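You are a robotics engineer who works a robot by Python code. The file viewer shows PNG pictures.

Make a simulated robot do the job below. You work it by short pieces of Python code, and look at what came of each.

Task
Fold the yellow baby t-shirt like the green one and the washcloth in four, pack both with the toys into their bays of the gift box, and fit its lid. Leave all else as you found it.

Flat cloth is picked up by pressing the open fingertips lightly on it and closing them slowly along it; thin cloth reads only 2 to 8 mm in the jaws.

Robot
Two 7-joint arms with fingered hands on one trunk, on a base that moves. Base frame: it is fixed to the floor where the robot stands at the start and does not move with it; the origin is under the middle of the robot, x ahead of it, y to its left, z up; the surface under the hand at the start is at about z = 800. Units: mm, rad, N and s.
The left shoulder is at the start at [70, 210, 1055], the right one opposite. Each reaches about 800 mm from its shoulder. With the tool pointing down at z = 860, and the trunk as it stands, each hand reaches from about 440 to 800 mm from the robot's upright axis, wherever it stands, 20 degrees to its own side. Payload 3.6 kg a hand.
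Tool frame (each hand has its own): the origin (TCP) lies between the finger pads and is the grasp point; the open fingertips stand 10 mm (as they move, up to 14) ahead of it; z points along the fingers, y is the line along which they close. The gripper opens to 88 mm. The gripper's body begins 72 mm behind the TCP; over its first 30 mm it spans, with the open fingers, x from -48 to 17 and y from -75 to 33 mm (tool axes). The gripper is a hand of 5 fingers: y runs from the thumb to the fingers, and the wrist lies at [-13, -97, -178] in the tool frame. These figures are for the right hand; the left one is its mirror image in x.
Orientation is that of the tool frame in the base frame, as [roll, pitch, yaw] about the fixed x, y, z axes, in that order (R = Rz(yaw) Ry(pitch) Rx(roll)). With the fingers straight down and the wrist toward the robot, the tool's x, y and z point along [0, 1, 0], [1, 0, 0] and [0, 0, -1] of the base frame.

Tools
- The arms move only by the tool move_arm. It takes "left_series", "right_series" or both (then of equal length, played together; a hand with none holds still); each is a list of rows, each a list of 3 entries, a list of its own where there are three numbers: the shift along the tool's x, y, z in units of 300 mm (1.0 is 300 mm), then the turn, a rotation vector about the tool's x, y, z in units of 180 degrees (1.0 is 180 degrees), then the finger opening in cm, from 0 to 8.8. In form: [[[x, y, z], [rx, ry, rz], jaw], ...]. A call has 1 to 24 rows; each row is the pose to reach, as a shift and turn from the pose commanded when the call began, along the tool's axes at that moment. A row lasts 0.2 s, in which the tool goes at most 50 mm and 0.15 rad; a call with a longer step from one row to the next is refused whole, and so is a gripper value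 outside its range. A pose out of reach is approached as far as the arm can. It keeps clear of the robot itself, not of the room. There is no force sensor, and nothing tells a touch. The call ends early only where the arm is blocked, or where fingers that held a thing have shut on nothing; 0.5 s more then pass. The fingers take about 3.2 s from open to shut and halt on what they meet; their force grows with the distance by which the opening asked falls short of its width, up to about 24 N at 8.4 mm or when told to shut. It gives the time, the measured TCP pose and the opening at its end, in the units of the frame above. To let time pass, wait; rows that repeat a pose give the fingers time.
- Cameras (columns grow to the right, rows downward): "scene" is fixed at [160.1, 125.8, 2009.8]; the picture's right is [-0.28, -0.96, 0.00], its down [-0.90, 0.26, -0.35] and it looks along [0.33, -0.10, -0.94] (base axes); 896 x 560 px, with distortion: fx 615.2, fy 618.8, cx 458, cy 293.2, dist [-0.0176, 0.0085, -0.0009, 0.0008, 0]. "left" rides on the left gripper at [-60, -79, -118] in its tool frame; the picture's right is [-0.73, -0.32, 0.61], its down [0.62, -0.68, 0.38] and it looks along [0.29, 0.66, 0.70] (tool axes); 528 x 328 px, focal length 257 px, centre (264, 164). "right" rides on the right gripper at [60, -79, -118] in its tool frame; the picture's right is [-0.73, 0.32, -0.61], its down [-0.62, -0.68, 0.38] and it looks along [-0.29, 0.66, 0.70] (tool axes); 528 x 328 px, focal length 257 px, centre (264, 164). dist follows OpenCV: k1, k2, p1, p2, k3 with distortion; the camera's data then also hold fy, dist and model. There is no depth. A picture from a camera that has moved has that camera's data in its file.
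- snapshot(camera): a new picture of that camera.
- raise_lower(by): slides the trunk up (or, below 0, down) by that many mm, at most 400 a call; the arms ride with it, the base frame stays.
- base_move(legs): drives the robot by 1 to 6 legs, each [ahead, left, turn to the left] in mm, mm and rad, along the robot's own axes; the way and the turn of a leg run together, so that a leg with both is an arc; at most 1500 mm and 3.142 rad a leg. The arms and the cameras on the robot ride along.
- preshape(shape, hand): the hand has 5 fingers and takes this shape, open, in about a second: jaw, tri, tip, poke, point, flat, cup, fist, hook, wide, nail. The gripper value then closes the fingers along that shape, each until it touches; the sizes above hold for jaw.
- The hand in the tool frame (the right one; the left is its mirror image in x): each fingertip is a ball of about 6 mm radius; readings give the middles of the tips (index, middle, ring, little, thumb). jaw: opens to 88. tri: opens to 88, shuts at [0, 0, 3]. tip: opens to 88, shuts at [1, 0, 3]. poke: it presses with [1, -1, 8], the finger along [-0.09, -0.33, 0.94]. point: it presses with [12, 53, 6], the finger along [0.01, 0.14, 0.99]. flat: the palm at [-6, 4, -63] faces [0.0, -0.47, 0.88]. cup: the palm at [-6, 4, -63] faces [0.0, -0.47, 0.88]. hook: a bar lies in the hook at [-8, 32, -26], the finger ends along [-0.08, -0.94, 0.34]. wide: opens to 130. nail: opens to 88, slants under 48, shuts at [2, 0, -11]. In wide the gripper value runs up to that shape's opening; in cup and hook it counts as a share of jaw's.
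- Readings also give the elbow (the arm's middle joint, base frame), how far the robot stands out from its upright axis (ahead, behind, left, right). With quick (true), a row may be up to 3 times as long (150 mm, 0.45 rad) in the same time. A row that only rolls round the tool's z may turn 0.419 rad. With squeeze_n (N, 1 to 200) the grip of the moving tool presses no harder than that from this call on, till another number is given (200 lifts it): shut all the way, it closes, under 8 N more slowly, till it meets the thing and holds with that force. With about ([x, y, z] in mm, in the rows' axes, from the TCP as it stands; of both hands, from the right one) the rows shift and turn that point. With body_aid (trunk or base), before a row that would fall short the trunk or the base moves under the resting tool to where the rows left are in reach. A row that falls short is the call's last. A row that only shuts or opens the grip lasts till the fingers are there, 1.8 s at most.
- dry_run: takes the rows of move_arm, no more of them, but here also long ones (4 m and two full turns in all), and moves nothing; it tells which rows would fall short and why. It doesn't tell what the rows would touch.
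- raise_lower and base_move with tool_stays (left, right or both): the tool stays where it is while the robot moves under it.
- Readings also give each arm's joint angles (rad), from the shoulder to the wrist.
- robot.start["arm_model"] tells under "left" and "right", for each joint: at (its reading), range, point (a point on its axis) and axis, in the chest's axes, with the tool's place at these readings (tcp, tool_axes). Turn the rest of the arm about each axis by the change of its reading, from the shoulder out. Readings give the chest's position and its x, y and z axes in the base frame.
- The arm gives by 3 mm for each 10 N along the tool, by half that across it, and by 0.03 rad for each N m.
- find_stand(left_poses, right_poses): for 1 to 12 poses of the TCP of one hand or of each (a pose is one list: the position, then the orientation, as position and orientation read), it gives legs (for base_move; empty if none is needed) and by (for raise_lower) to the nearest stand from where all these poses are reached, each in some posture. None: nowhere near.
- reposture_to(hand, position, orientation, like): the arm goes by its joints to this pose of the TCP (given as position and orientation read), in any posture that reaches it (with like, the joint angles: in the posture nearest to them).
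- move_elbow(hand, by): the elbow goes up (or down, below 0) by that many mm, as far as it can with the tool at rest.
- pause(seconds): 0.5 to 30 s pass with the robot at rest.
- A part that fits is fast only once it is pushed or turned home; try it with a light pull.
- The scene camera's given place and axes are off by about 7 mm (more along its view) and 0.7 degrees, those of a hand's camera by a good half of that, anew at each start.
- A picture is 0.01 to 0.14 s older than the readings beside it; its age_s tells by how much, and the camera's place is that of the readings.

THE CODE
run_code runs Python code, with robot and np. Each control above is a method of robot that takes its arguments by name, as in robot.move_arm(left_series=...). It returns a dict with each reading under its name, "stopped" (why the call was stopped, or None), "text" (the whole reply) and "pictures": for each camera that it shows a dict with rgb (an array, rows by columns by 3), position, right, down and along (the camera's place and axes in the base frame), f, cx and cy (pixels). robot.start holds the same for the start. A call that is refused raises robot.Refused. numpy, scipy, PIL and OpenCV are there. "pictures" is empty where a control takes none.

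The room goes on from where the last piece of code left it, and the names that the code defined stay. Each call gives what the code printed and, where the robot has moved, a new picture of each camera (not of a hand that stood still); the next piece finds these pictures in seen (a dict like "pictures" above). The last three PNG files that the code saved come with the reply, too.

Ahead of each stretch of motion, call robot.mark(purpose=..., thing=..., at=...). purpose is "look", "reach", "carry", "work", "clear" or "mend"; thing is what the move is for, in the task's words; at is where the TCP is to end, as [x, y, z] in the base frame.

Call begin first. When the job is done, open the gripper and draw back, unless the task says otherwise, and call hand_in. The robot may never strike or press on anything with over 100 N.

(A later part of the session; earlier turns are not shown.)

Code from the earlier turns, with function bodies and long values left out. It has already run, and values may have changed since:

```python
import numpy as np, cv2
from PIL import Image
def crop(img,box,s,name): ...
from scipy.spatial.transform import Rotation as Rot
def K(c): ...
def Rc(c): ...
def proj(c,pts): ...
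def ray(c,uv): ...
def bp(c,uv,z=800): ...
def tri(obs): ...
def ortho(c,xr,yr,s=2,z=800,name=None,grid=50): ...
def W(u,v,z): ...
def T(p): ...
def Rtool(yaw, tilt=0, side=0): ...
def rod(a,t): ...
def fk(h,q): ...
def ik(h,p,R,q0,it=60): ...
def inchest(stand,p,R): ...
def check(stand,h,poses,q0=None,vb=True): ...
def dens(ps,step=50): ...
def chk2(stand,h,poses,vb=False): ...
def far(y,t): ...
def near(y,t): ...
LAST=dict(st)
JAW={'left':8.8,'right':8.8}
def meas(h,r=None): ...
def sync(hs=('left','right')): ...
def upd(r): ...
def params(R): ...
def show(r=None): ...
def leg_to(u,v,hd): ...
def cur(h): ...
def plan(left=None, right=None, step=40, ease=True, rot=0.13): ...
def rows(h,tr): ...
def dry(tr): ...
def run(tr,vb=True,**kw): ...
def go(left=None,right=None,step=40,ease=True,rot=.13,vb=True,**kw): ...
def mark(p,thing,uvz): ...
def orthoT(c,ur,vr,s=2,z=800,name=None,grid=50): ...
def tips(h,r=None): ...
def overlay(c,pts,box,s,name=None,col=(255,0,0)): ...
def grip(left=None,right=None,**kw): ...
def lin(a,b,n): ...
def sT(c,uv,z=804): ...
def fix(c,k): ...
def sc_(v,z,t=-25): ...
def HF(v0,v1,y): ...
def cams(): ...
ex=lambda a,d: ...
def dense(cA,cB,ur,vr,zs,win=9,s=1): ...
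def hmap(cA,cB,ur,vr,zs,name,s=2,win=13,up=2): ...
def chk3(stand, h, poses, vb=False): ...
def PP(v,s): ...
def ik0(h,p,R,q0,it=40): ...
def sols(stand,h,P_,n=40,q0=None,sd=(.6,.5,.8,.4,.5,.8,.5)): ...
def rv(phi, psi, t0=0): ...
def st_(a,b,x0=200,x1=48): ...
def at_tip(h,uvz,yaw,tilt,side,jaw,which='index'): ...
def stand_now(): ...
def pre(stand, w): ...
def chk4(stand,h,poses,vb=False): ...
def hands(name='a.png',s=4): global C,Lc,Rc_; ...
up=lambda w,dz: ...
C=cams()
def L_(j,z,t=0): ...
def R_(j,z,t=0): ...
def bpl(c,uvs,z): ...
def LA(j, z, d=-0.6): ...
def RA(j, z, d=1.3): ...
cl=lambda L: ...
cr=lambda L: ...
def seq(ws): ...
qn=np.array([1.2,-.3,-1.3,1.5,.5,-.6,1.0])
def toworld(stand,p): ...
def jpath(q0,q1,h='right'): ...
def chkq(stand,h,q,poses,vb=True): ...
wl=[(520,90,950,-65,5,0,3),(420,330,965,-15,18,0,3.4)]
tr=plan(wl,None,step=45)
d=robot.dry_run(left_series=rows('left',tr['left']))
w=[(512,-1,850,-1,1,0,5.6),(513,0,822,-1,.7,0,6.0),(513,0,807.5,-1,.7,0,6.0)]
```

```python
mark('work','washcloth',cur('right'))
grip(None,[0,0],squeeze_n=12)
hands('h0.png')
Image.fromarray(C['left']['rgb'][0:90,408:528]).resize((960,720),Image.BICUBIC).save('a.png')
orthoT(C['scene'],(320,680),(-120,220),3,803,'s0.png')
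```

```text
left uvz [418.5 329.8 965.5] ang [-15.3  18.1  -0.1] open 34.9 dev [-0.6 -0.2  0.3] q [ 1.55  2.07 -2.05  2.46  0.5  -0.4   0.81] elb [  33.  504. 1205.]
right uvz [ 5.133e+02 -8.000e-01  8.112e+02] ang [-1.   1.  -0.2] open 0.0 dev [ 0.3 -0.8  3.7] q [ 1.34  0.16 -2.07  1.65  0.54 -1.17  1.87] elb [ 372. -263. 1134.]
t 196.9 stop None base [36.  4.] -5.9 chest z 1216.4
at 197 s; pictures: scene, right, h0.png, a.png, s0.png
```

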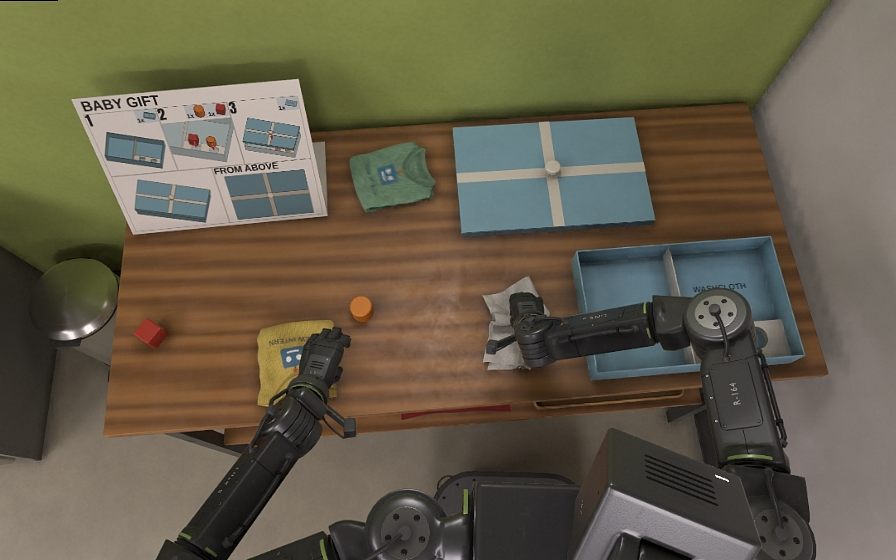

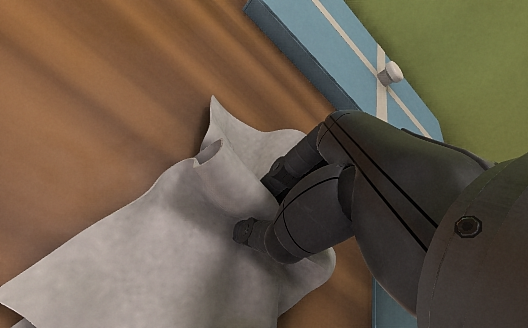

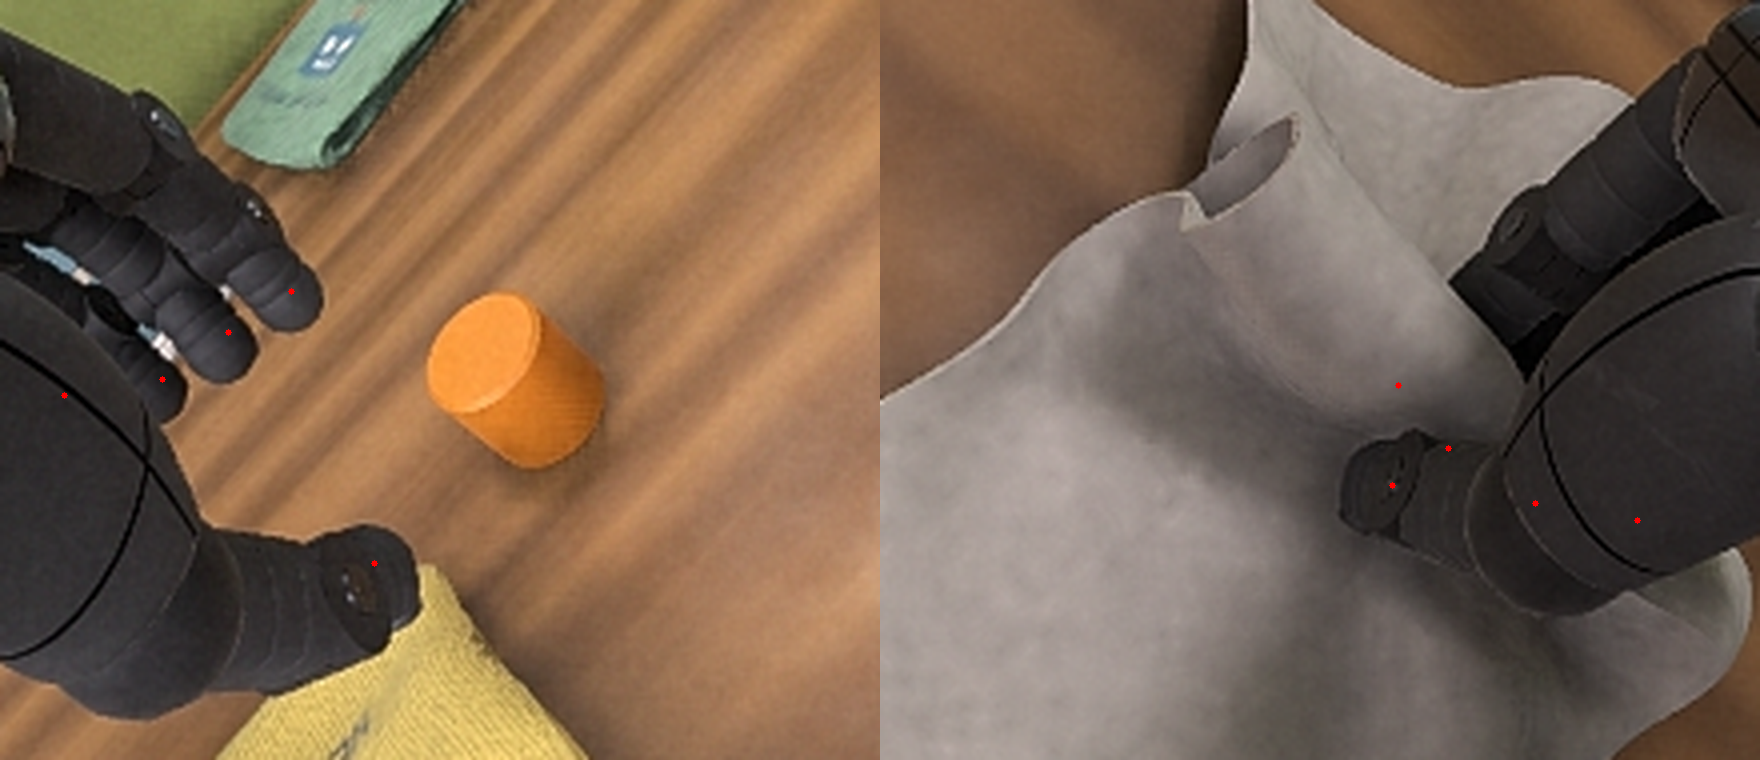

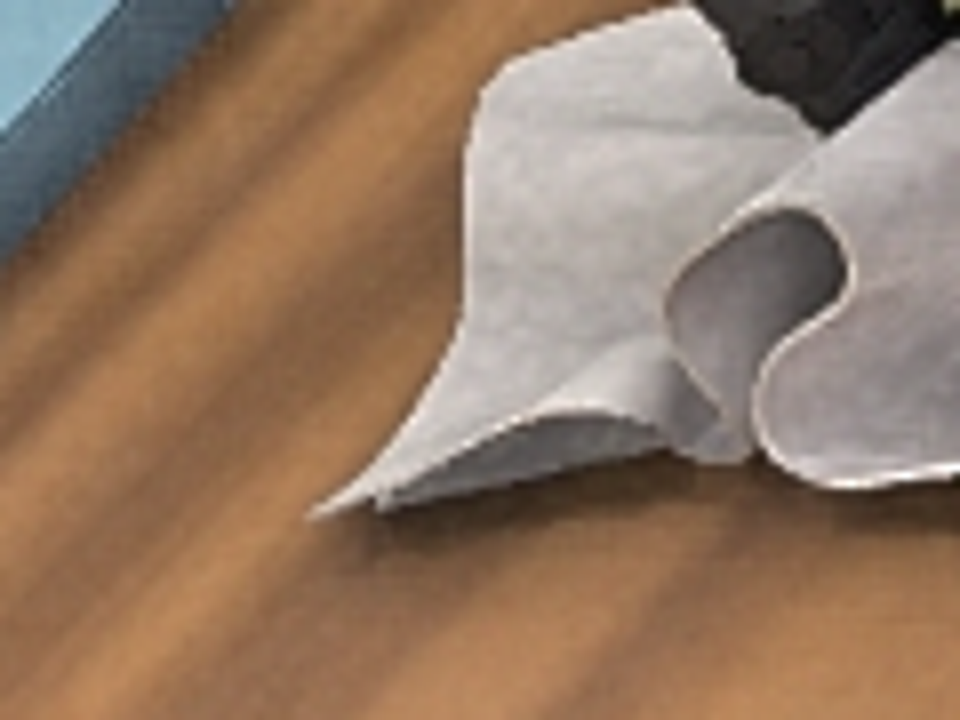

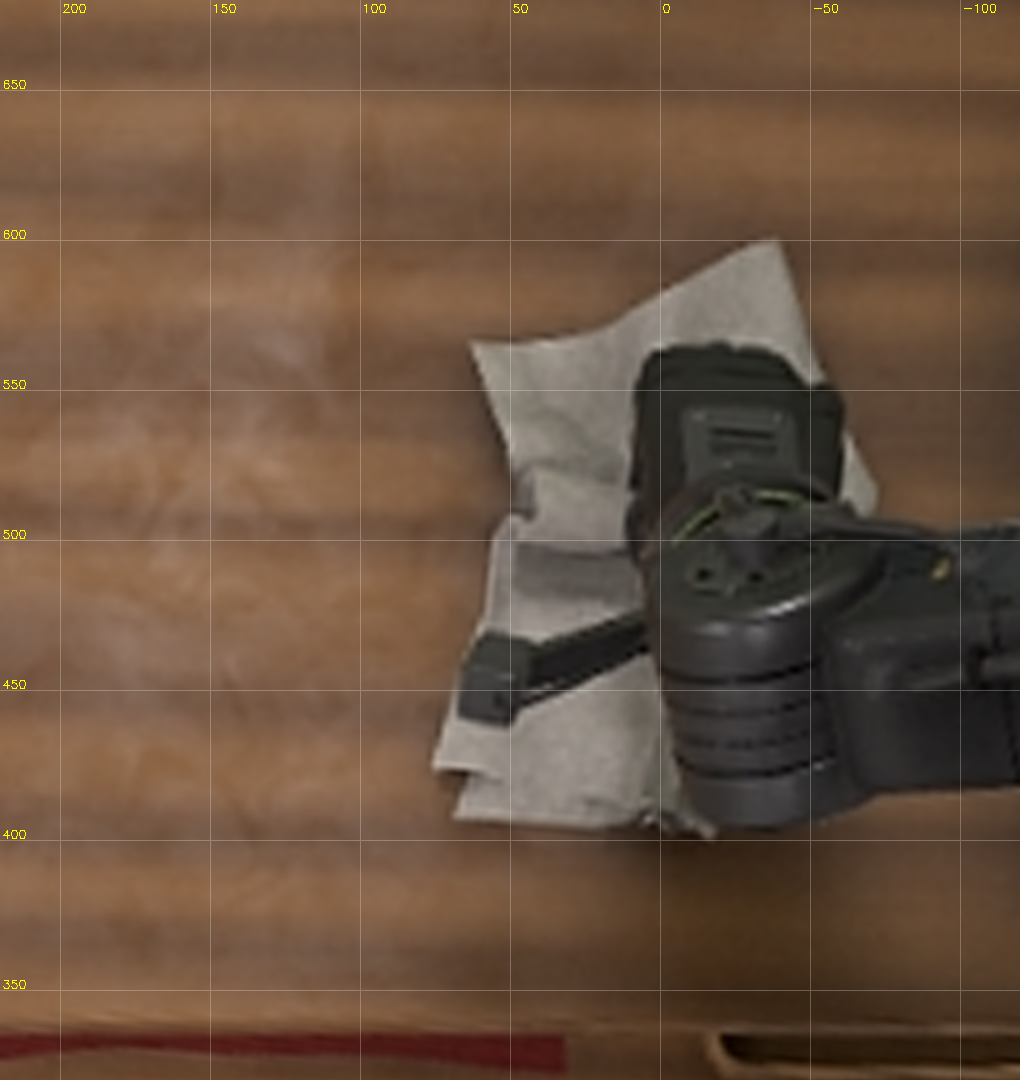

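```python
w=[(513,0,830,-1,.7,0,0),(514,-2,890,-1,1,0,0),(520,-20,960,-1,3,0,0)]
mark('work','washcloth',w[-1])
go(None,w,step=22,squeeze_n=200)
hands('h0.png')
Image.fromarray(C['left']['rgb'][0:120,368:528]).resize((960,720),Image.BICUBIC).save('a.png')
Image.fromarray(C['scene']['rgb'][240:400,460:620]).resize((960,960),Image.BICUBIC).save('s0.png')
```

```text
left uvz [419.1 330.  965.3] ang [-15.3  18.1  -0.1] open 34.9 dev [ 0.  -0.1  0.1] q [ 1.55  2.07 -2.05  2.46  0.51 -0.39  0.8 ] elb [  32.  504. 1205.]
right uvz [520.3 -20.5 960.5] ang [-0.9  3.1 -0.1] open 0.0 dev [ 0.3 -0.5  0.5] q [ 1.75  0.26 -2.02  1.95  0.83 -1.23  1.85] elb [ 373. -295. 1257.]
t 199.3 stop None base [36.  4.] -5.9 chest z 1215.4
at 201 s; pictures: scene, right, h0.png, a.png, s0.png
```

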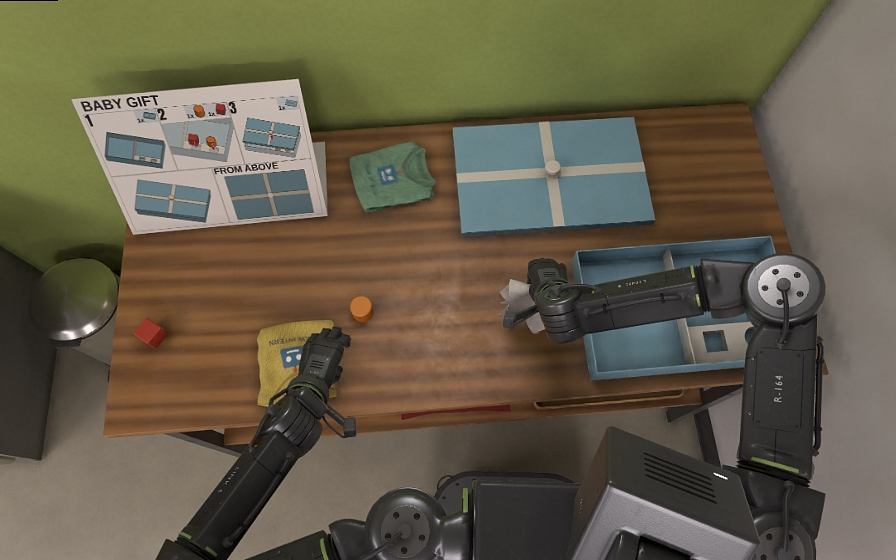

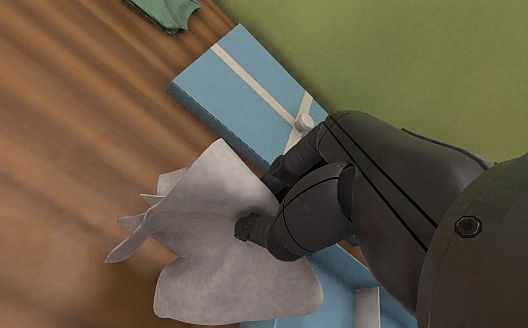

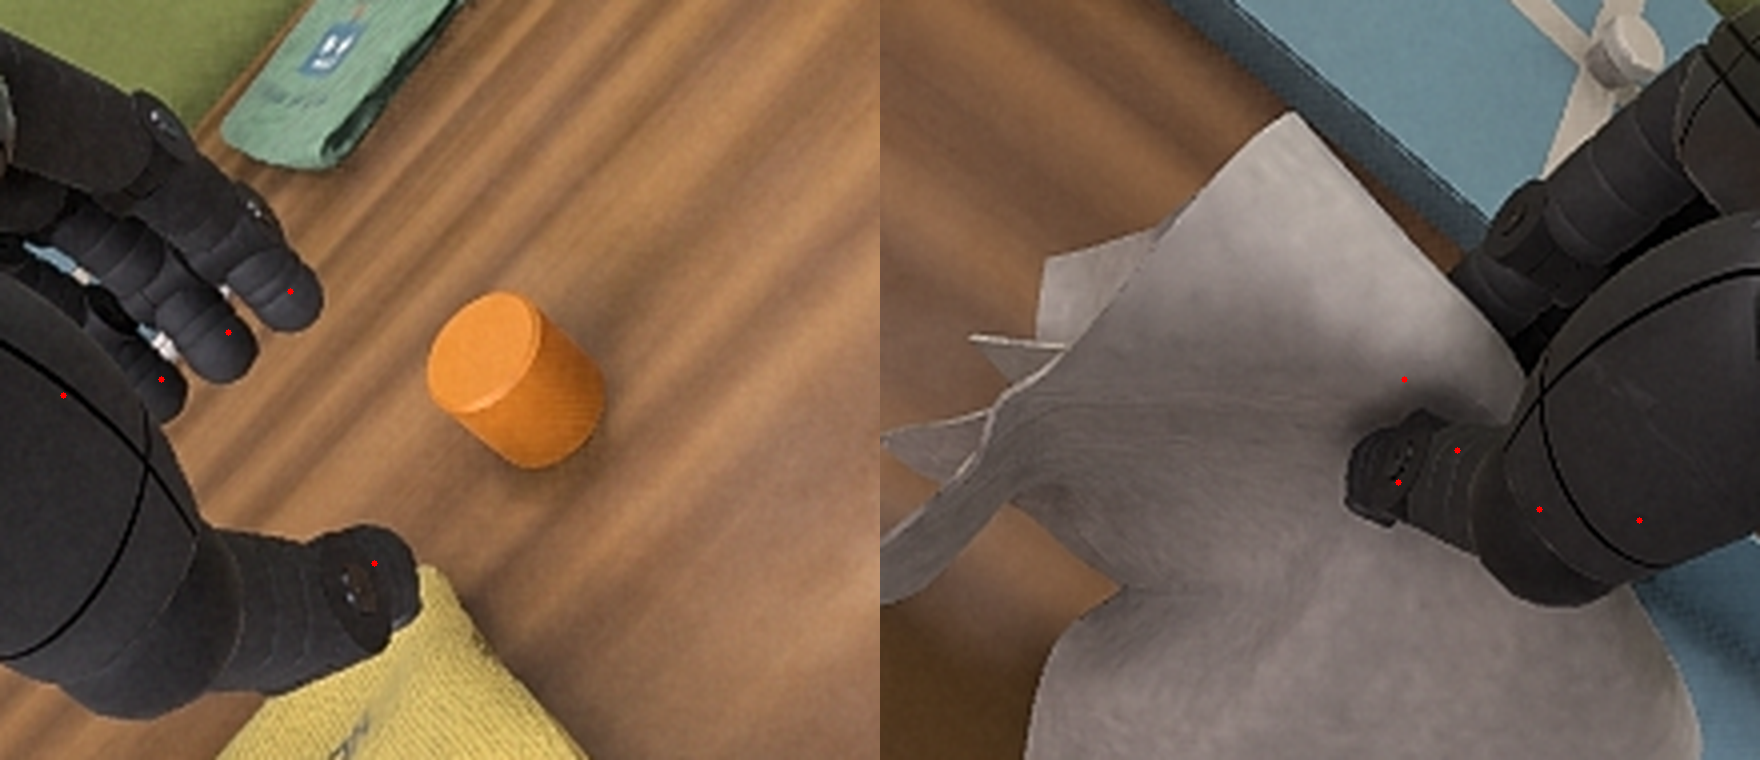

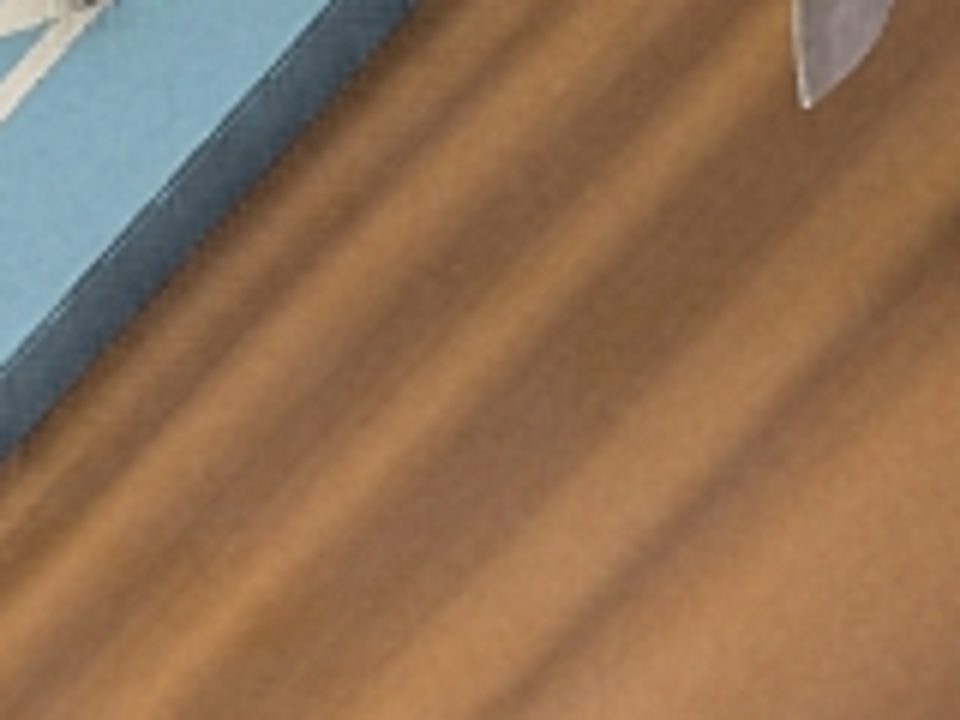

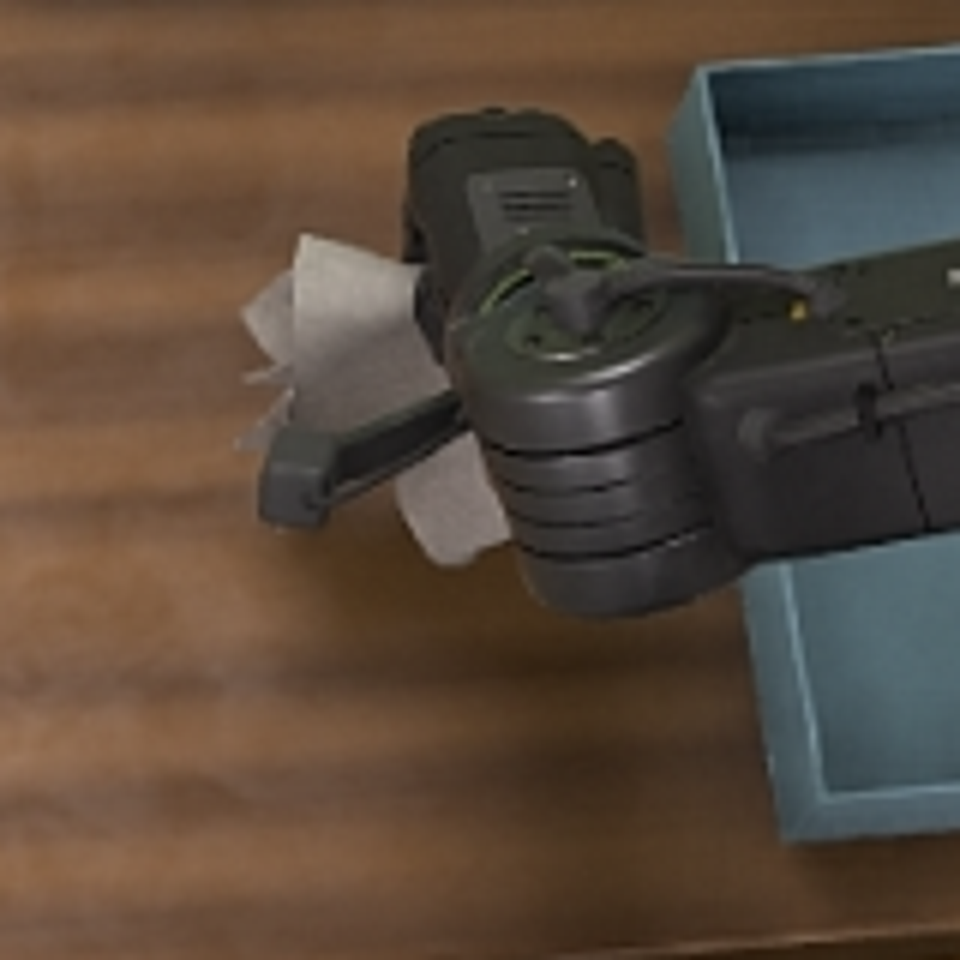

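```python
L6,R6,S6=C['left'],C['right'],C['scene']
sc=lambda x,y:(x/6+460-.5,y/6+240-.5)
for n,a,b in (('A',(159,174.5),sc(245,315)),('B',(140.3,194),sc(245,378)),('C',(117,220),sc(235,445)),('ridge',(221,138),sc(305,236)),('flare',(156,314),sc(440,566))):
    p,e=tri([(R6,a),(S6,b)]); print(n,T(p).round(),np.round(e,1))
for n,a in (('C',(117,220)),('D',(105,262)),('B',(140.3,194))):
    p,e=tri([(R6,a),(L6,(501.8,17))]); print(n,'with left',T(p).round(),np.round(e,1))
Image.fromarray(R6['rgb'][120:328,90:350]).resize((1560,1248),Image.BICUBIC).save('a.png')
Image.fromarray(L6['rgb']).resize((1056,656),Image.BICUBIC).save('b.png')
```

```text
A [527.  35. 920.] [1.4 1.4]
B [503.  38. 930.] [2.3 2.3]
C [511.  35. 848.] [4. 4.]
ridge [527.  23. 981.] [0.9 0.9]
flare [469. -31. 835.] [5.9 5.9]
C with left [513.  33. 848.] [1.8 1.8]
D with left [497.  30. 849.] [13.6 13.6]
B with left [531.  27. 845.] [13.5 13.5]
at 201 s; pictures: a.png, b.png
```

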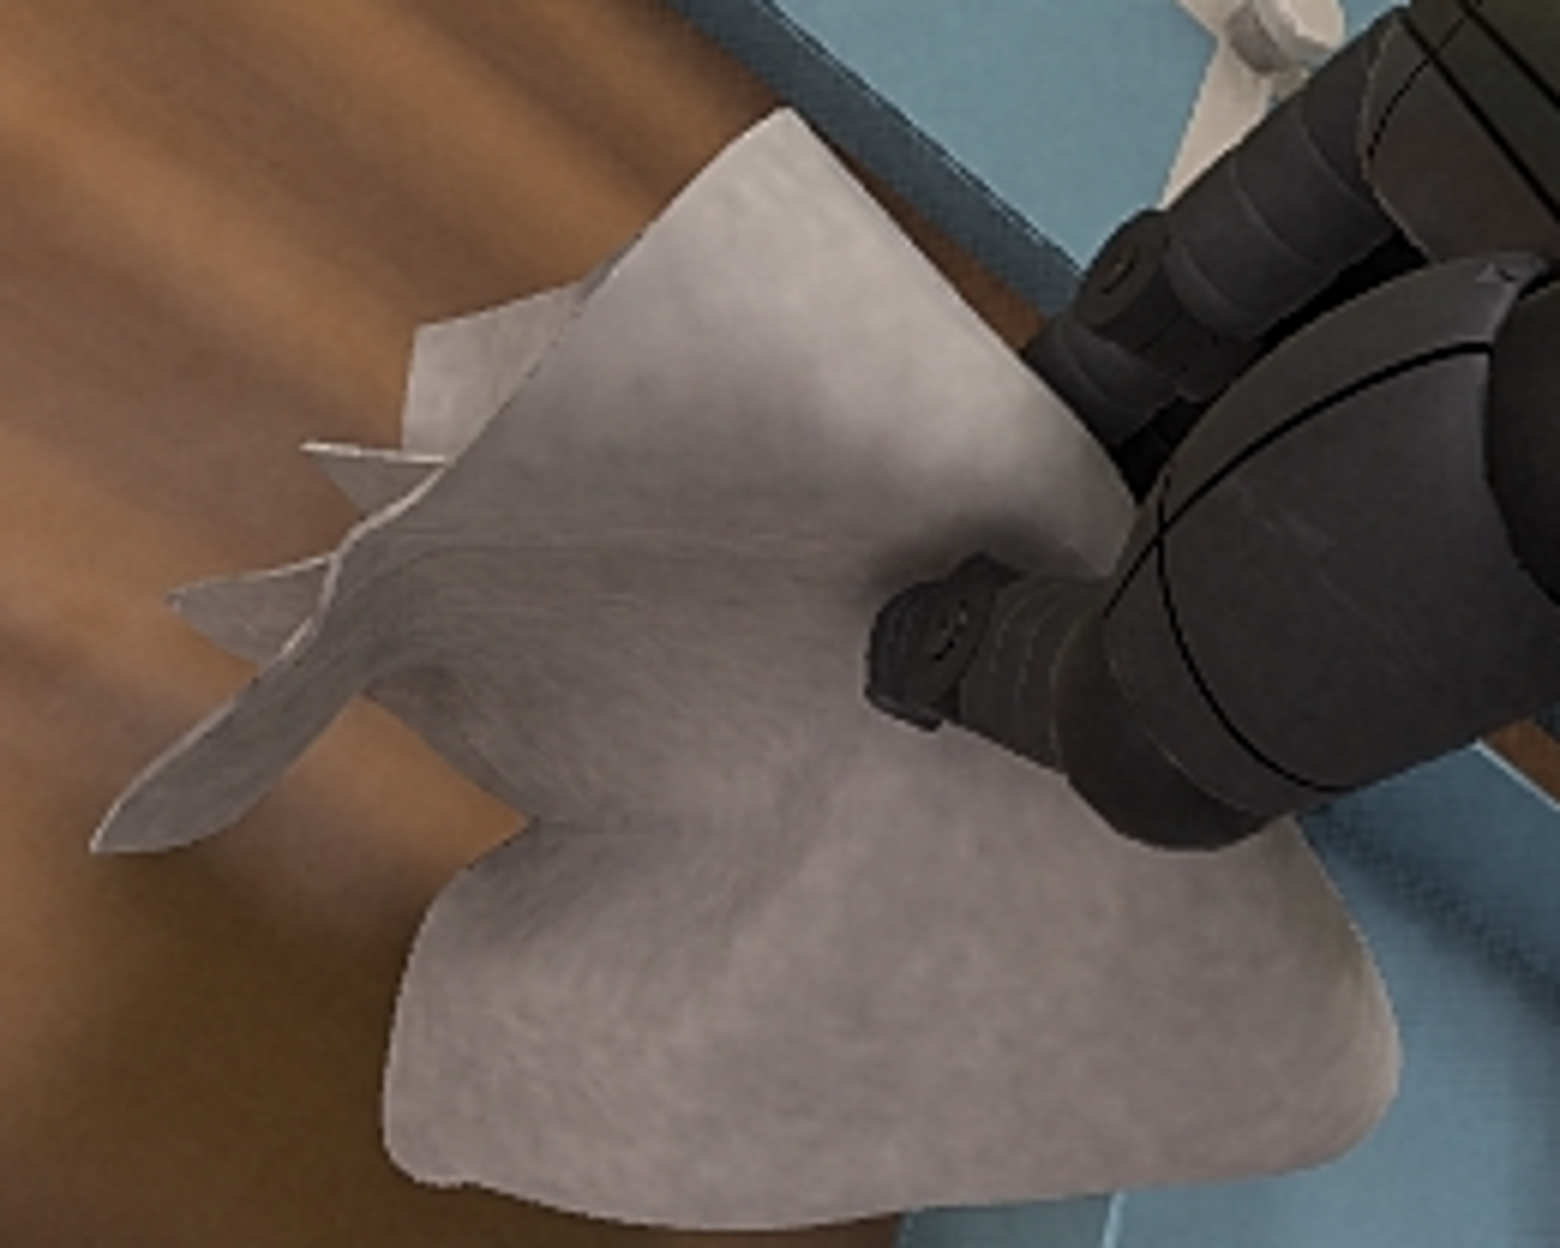

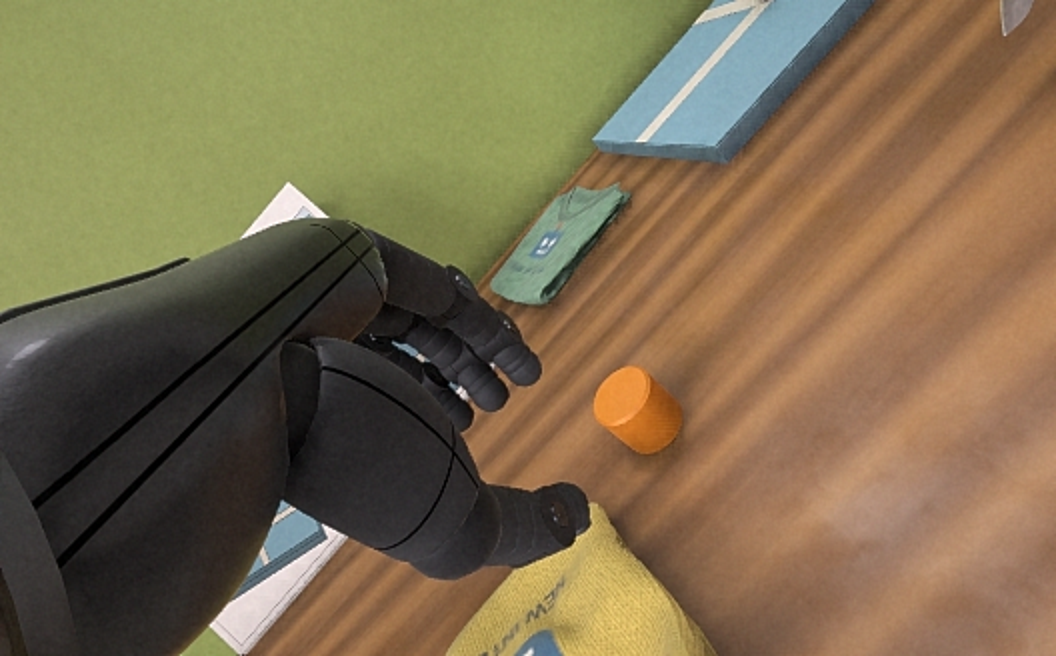

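```python
w=[(526,-70,998,-1,7,0,0),(545,-250,1005,0,22,0,0),(555,-390,990,0,36,0,0),(560,-432,950,0,40,0,0)]
tr=plan(None,w,step=34)
d=robot.dry_run(right_series=rows('right',tr['right'])); print(d['text'][:100],len(tr['right']))
print(chkq(stand_now(),'right',LAST['right_joint angles'],[cur('right')]+w+[(495,-432,816,0,24,0)],False))
if d['text'].startswith('every'):
    mark('carry','washcloth',w[-1]); run(tr)
    hands('h0.png')
    Image.fromarray(C['scene']['rgb'][200:400,630:830]).resize((1000,1000),Image.BICUBIC).save('s0.png')
    Image.fromarray(C['right']['rgb']).resize((1584,984),Image.BICUBIC).save('a.png')
```

```text
every row is in reach
right fingertips at the last pose, as now bent (base frame): [[467.0, -531.0,  15
(np.float64(0.15), array([ 0.05018173,  1.17108334, -0.62392026,  1.68739273, -0.27892041,
       -0.24955213,  1.46088877]))
left uvz [419.2 328.9 965.5] ang [-15.3  18.1   0. ] open 34.9 dev [ 0.  -1.2  0.3] q [ 1.55  2.07 -2.05  2.46  0.51 -0.39  0.8 ] elb [  33.  504. 1205.]
right uvz [ 559.6 -432.5  950.9] ang [-0.  40.1 -0.1] open 0.0 dev [-0.4 -0.5  0.9] q [ 1.35  1.36 -1.95  1.79 -0.87 -0.49  2.4 ] elb [ 134. -510. 1186.]
t 205.2 stop None base [36.  4.] -5.9 chest z 1215.9
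at 206 s; pictures: scene, right, h0.png, s0.png, a.png
```

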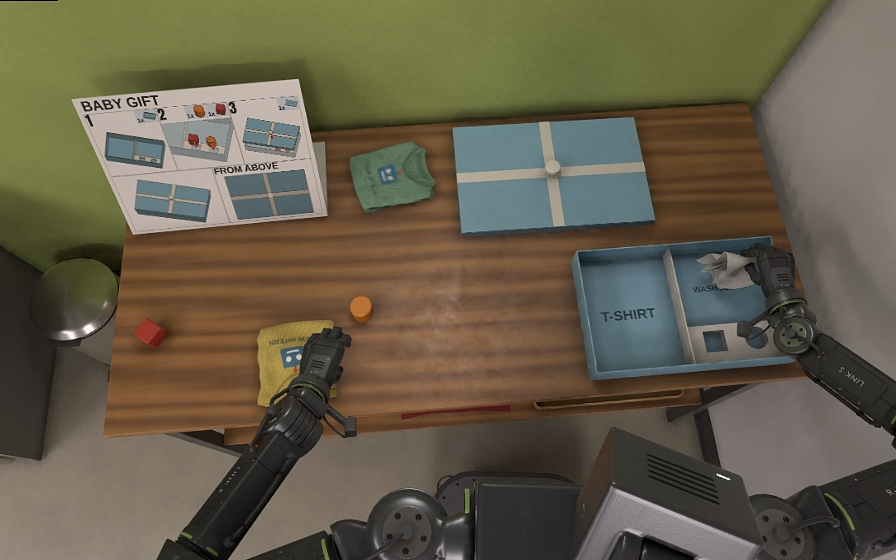

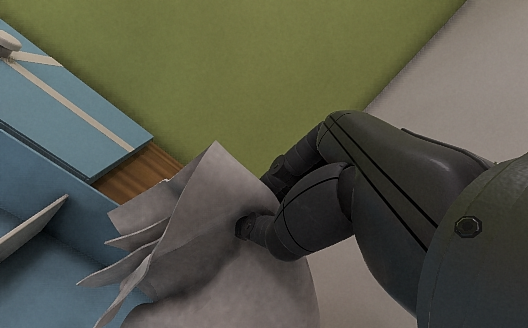

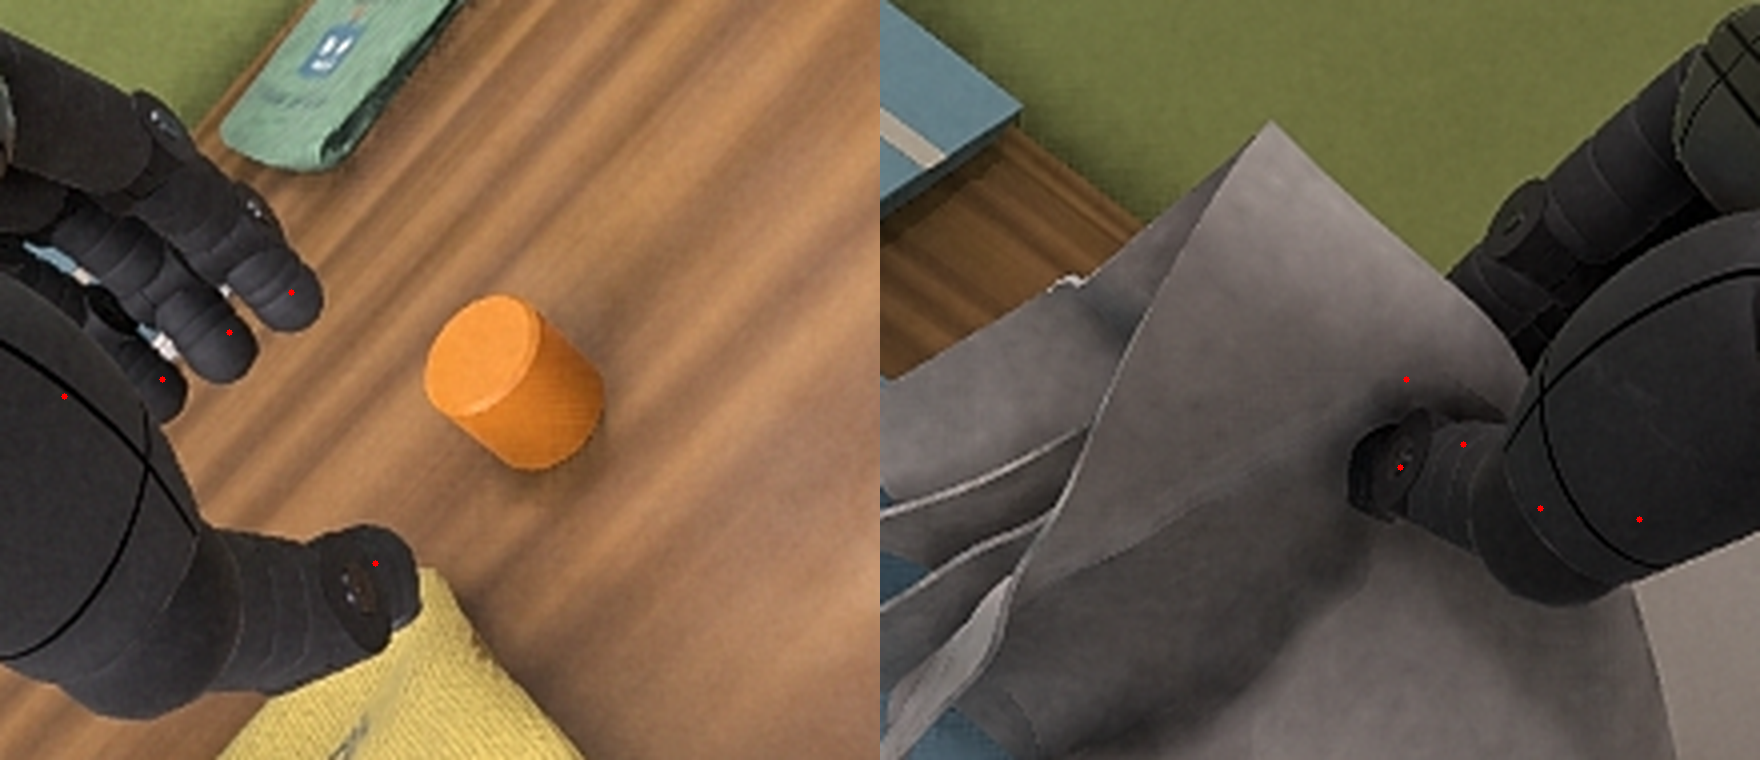

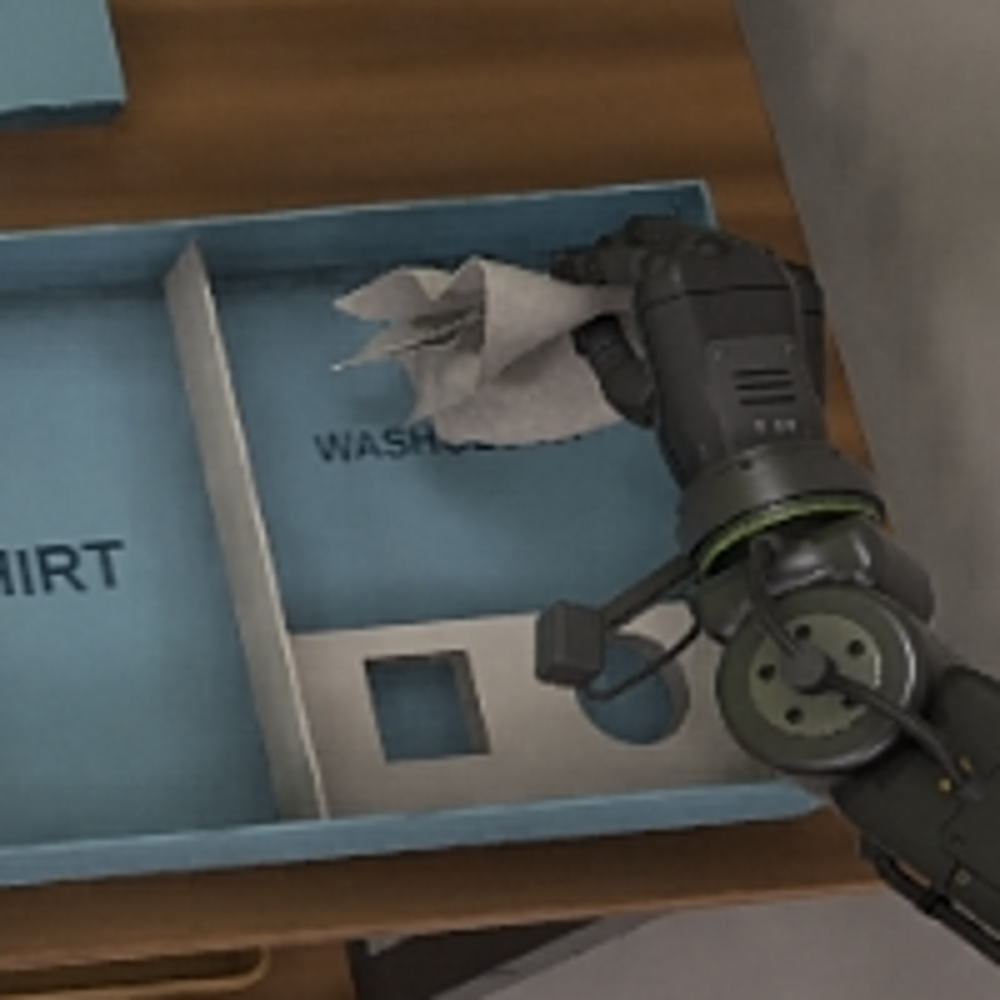

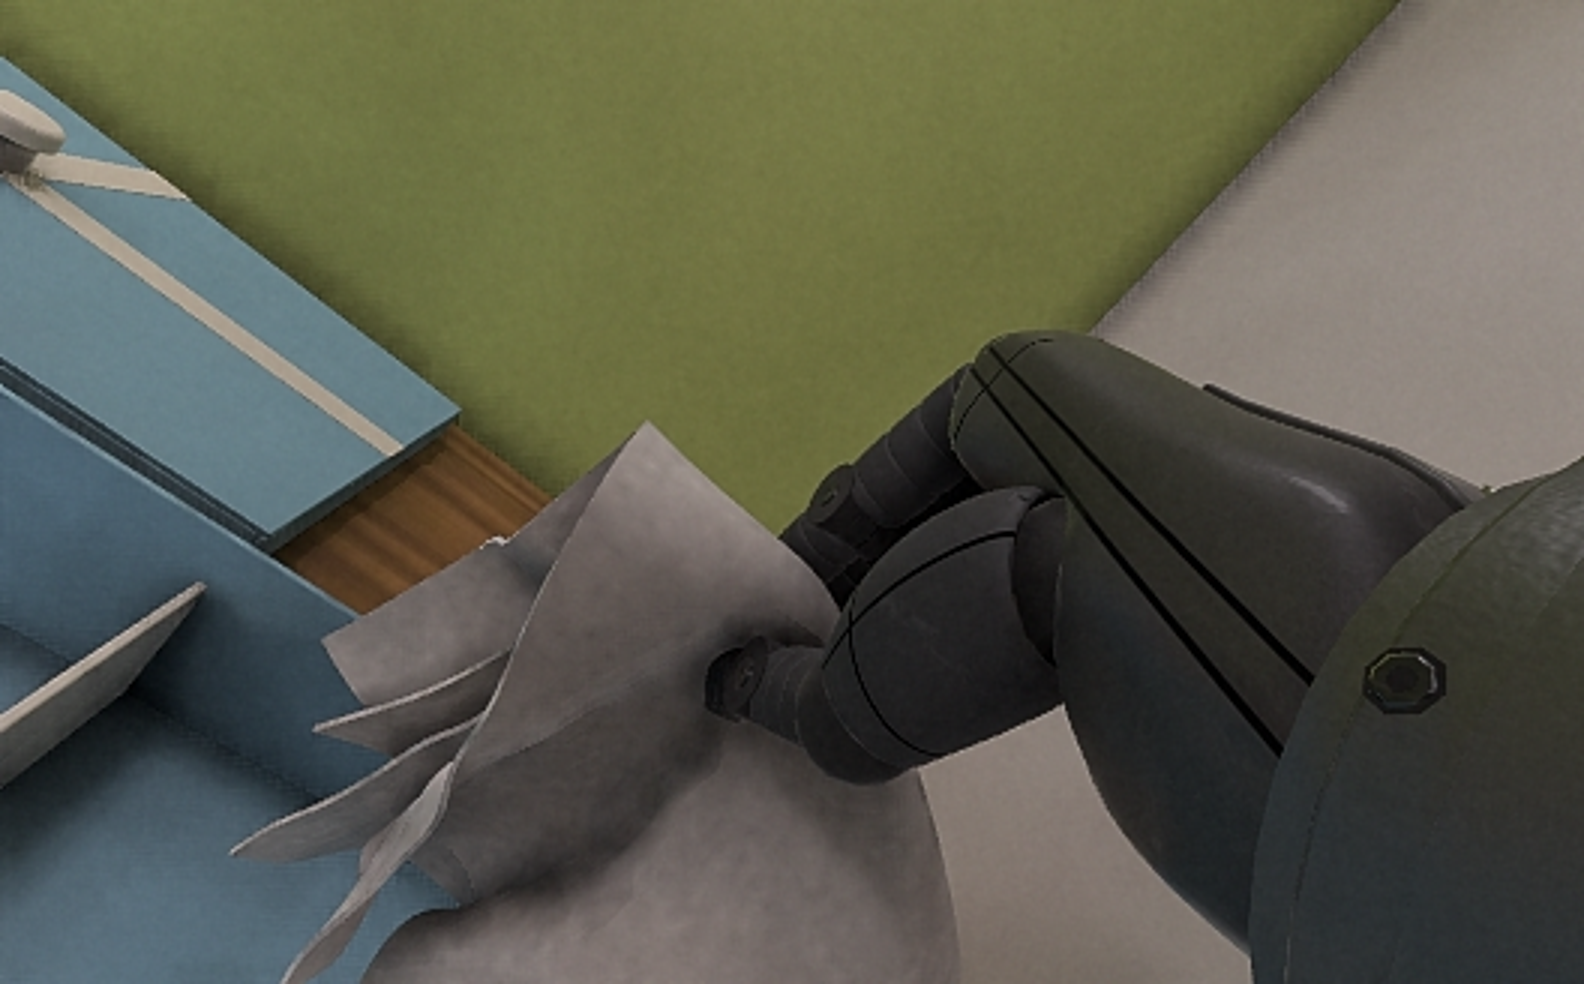

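```python
R7,S7=C['right'],C['scene']
sc=lambda x,y:(x/5+630-.5,y/5+200-.5); rc=lambda x,y:(x/3-.5,y/3-.5)
for n,a,b in (('A',rc(322,638),sc(333,305)),('C',rc(230,853),sc(333,369)),('D',rc(272,1005),sc(408,420)),('ridge',rc(646,422),sc(478,258)),('divider top',rc(203,586),sc(192,242))):
    p,e=tri([(R7,a),(S7,b)]); print(n,T(p).round(),np.round(e,1))
print('divider foot (right face)',T(bp(R7,rc(128,693),803)).round(1), 'far wall foot',T(bp(R7,rc(0,625),803)).round(1),T(bp(R7,rc(310,795),803)).round(1))
print('rim',[T(bp(R7,rc(*x),858)).round(1) for x in ((0,383),(355,612))])
print('scene tips',proj(S7,tips('right')).round(1), [sc(560,268)])
for z in (840,860,880): print(z,[T(bp(S7,sc(*x),z)).round() for x in ((450,443),(530,445),(620,420))])
```

```text
A [ 573. -366.  888.] [3.9 3.9]
C [ 562. -379.  845.] [4.1 4.1]
D [ 534. -400.  853.] [2.7 2.7]
ridge [ 553. -385.  968.] [1.5 1.5]
divider top [ 623. -333.  847.] [5.6 5.6]
divider foot (right face) [ 637.4 -338.   803. ] far wall foot [ 636.1 -304.1  803. ] [ 637.7 -393.9  803. ]
rim [array([ 639.8, -270.8,  858. ]), array([ 641. , -369.7,  858. ])]
scene tips [[743.2 248.6]
 [750.  248.6]
 [758.2 250.1]
 [766.6 249.8]
 [745.1 254.9]] [(741.5, 253.1)]
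840 [array([ 526., -418.,  840.]), array([ 522., -451.,  840.]), array([ 529., -490.,  840.])]
860 [array([ 519., -408.,  860.]), array([ 515., -440.,  860.]), array([ 523., -479.,  860.])]
880 [array([ 512., -399.,  880.]), array([ 508., -430.,  880.]), array([ 516., -468.,  880.])]
at 206 s; pictures: none, as the robot has not moved
```

```python
w=[(605,-436,974,0,40,0,0),(660,-440,974,0,40,0,0),(688,-441,950,0,40,0,0),(678,-441,926,0,40,0,0),(640,-441,912,0,40,0,0),(592,-441,890,0,38,0,0),(548,-441,860,0,33,0,0),(515,-441,832,0,26,0,0),(502,-441,821,0,24,0,0)]
tr=plan(None,w,step=22)
d=robot.dry_run(right_series=rows('right',tr['right'])); print(d['text'][:100],len(tr['right']))
if d['text'].startswith('every'):
    mark('carry','washcloth',w[-1]); run(tr)
    hands('h0.png')
    Image.fromarray(C['scene']['rgb'][200:400,630:830]).resize((1000,1000),Image.BICUBIC).save('s0.png')
    Image.fromarray(C['right']['rgb']).resize((1584,984),Image.BICUBIC).save('a.png')
```

```text
every row is in reach
right fingertips at the last pose, as now bent (base frame): [[408.0, -528.0,  19
left uvz [419.2 329.1 965.5] ang [-15.3  18.1   0. ] open 34.9 dev [ 0.1 -1.   0.3] q [ 1.56  2.07 -2.06  2.46  0.5  -0.39  0.81] elb [  33.  504. 1206.]
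right uvz [ 501.8 -440.8  822. ] ang [-0.1 24.2 -0.1] open 0.0 dev [-0.2  0.2  1. ] q [ 1.12  1.28 -1.96  1.65 -0.88 -0.43  2.43] elb [ 146. -504. 1159.]
t 209.9 stop None base [36.  4.] -5.9 chest z 1217.8
at 210 s; pictures: scene, right, h0.png, s0.png, a.png
```

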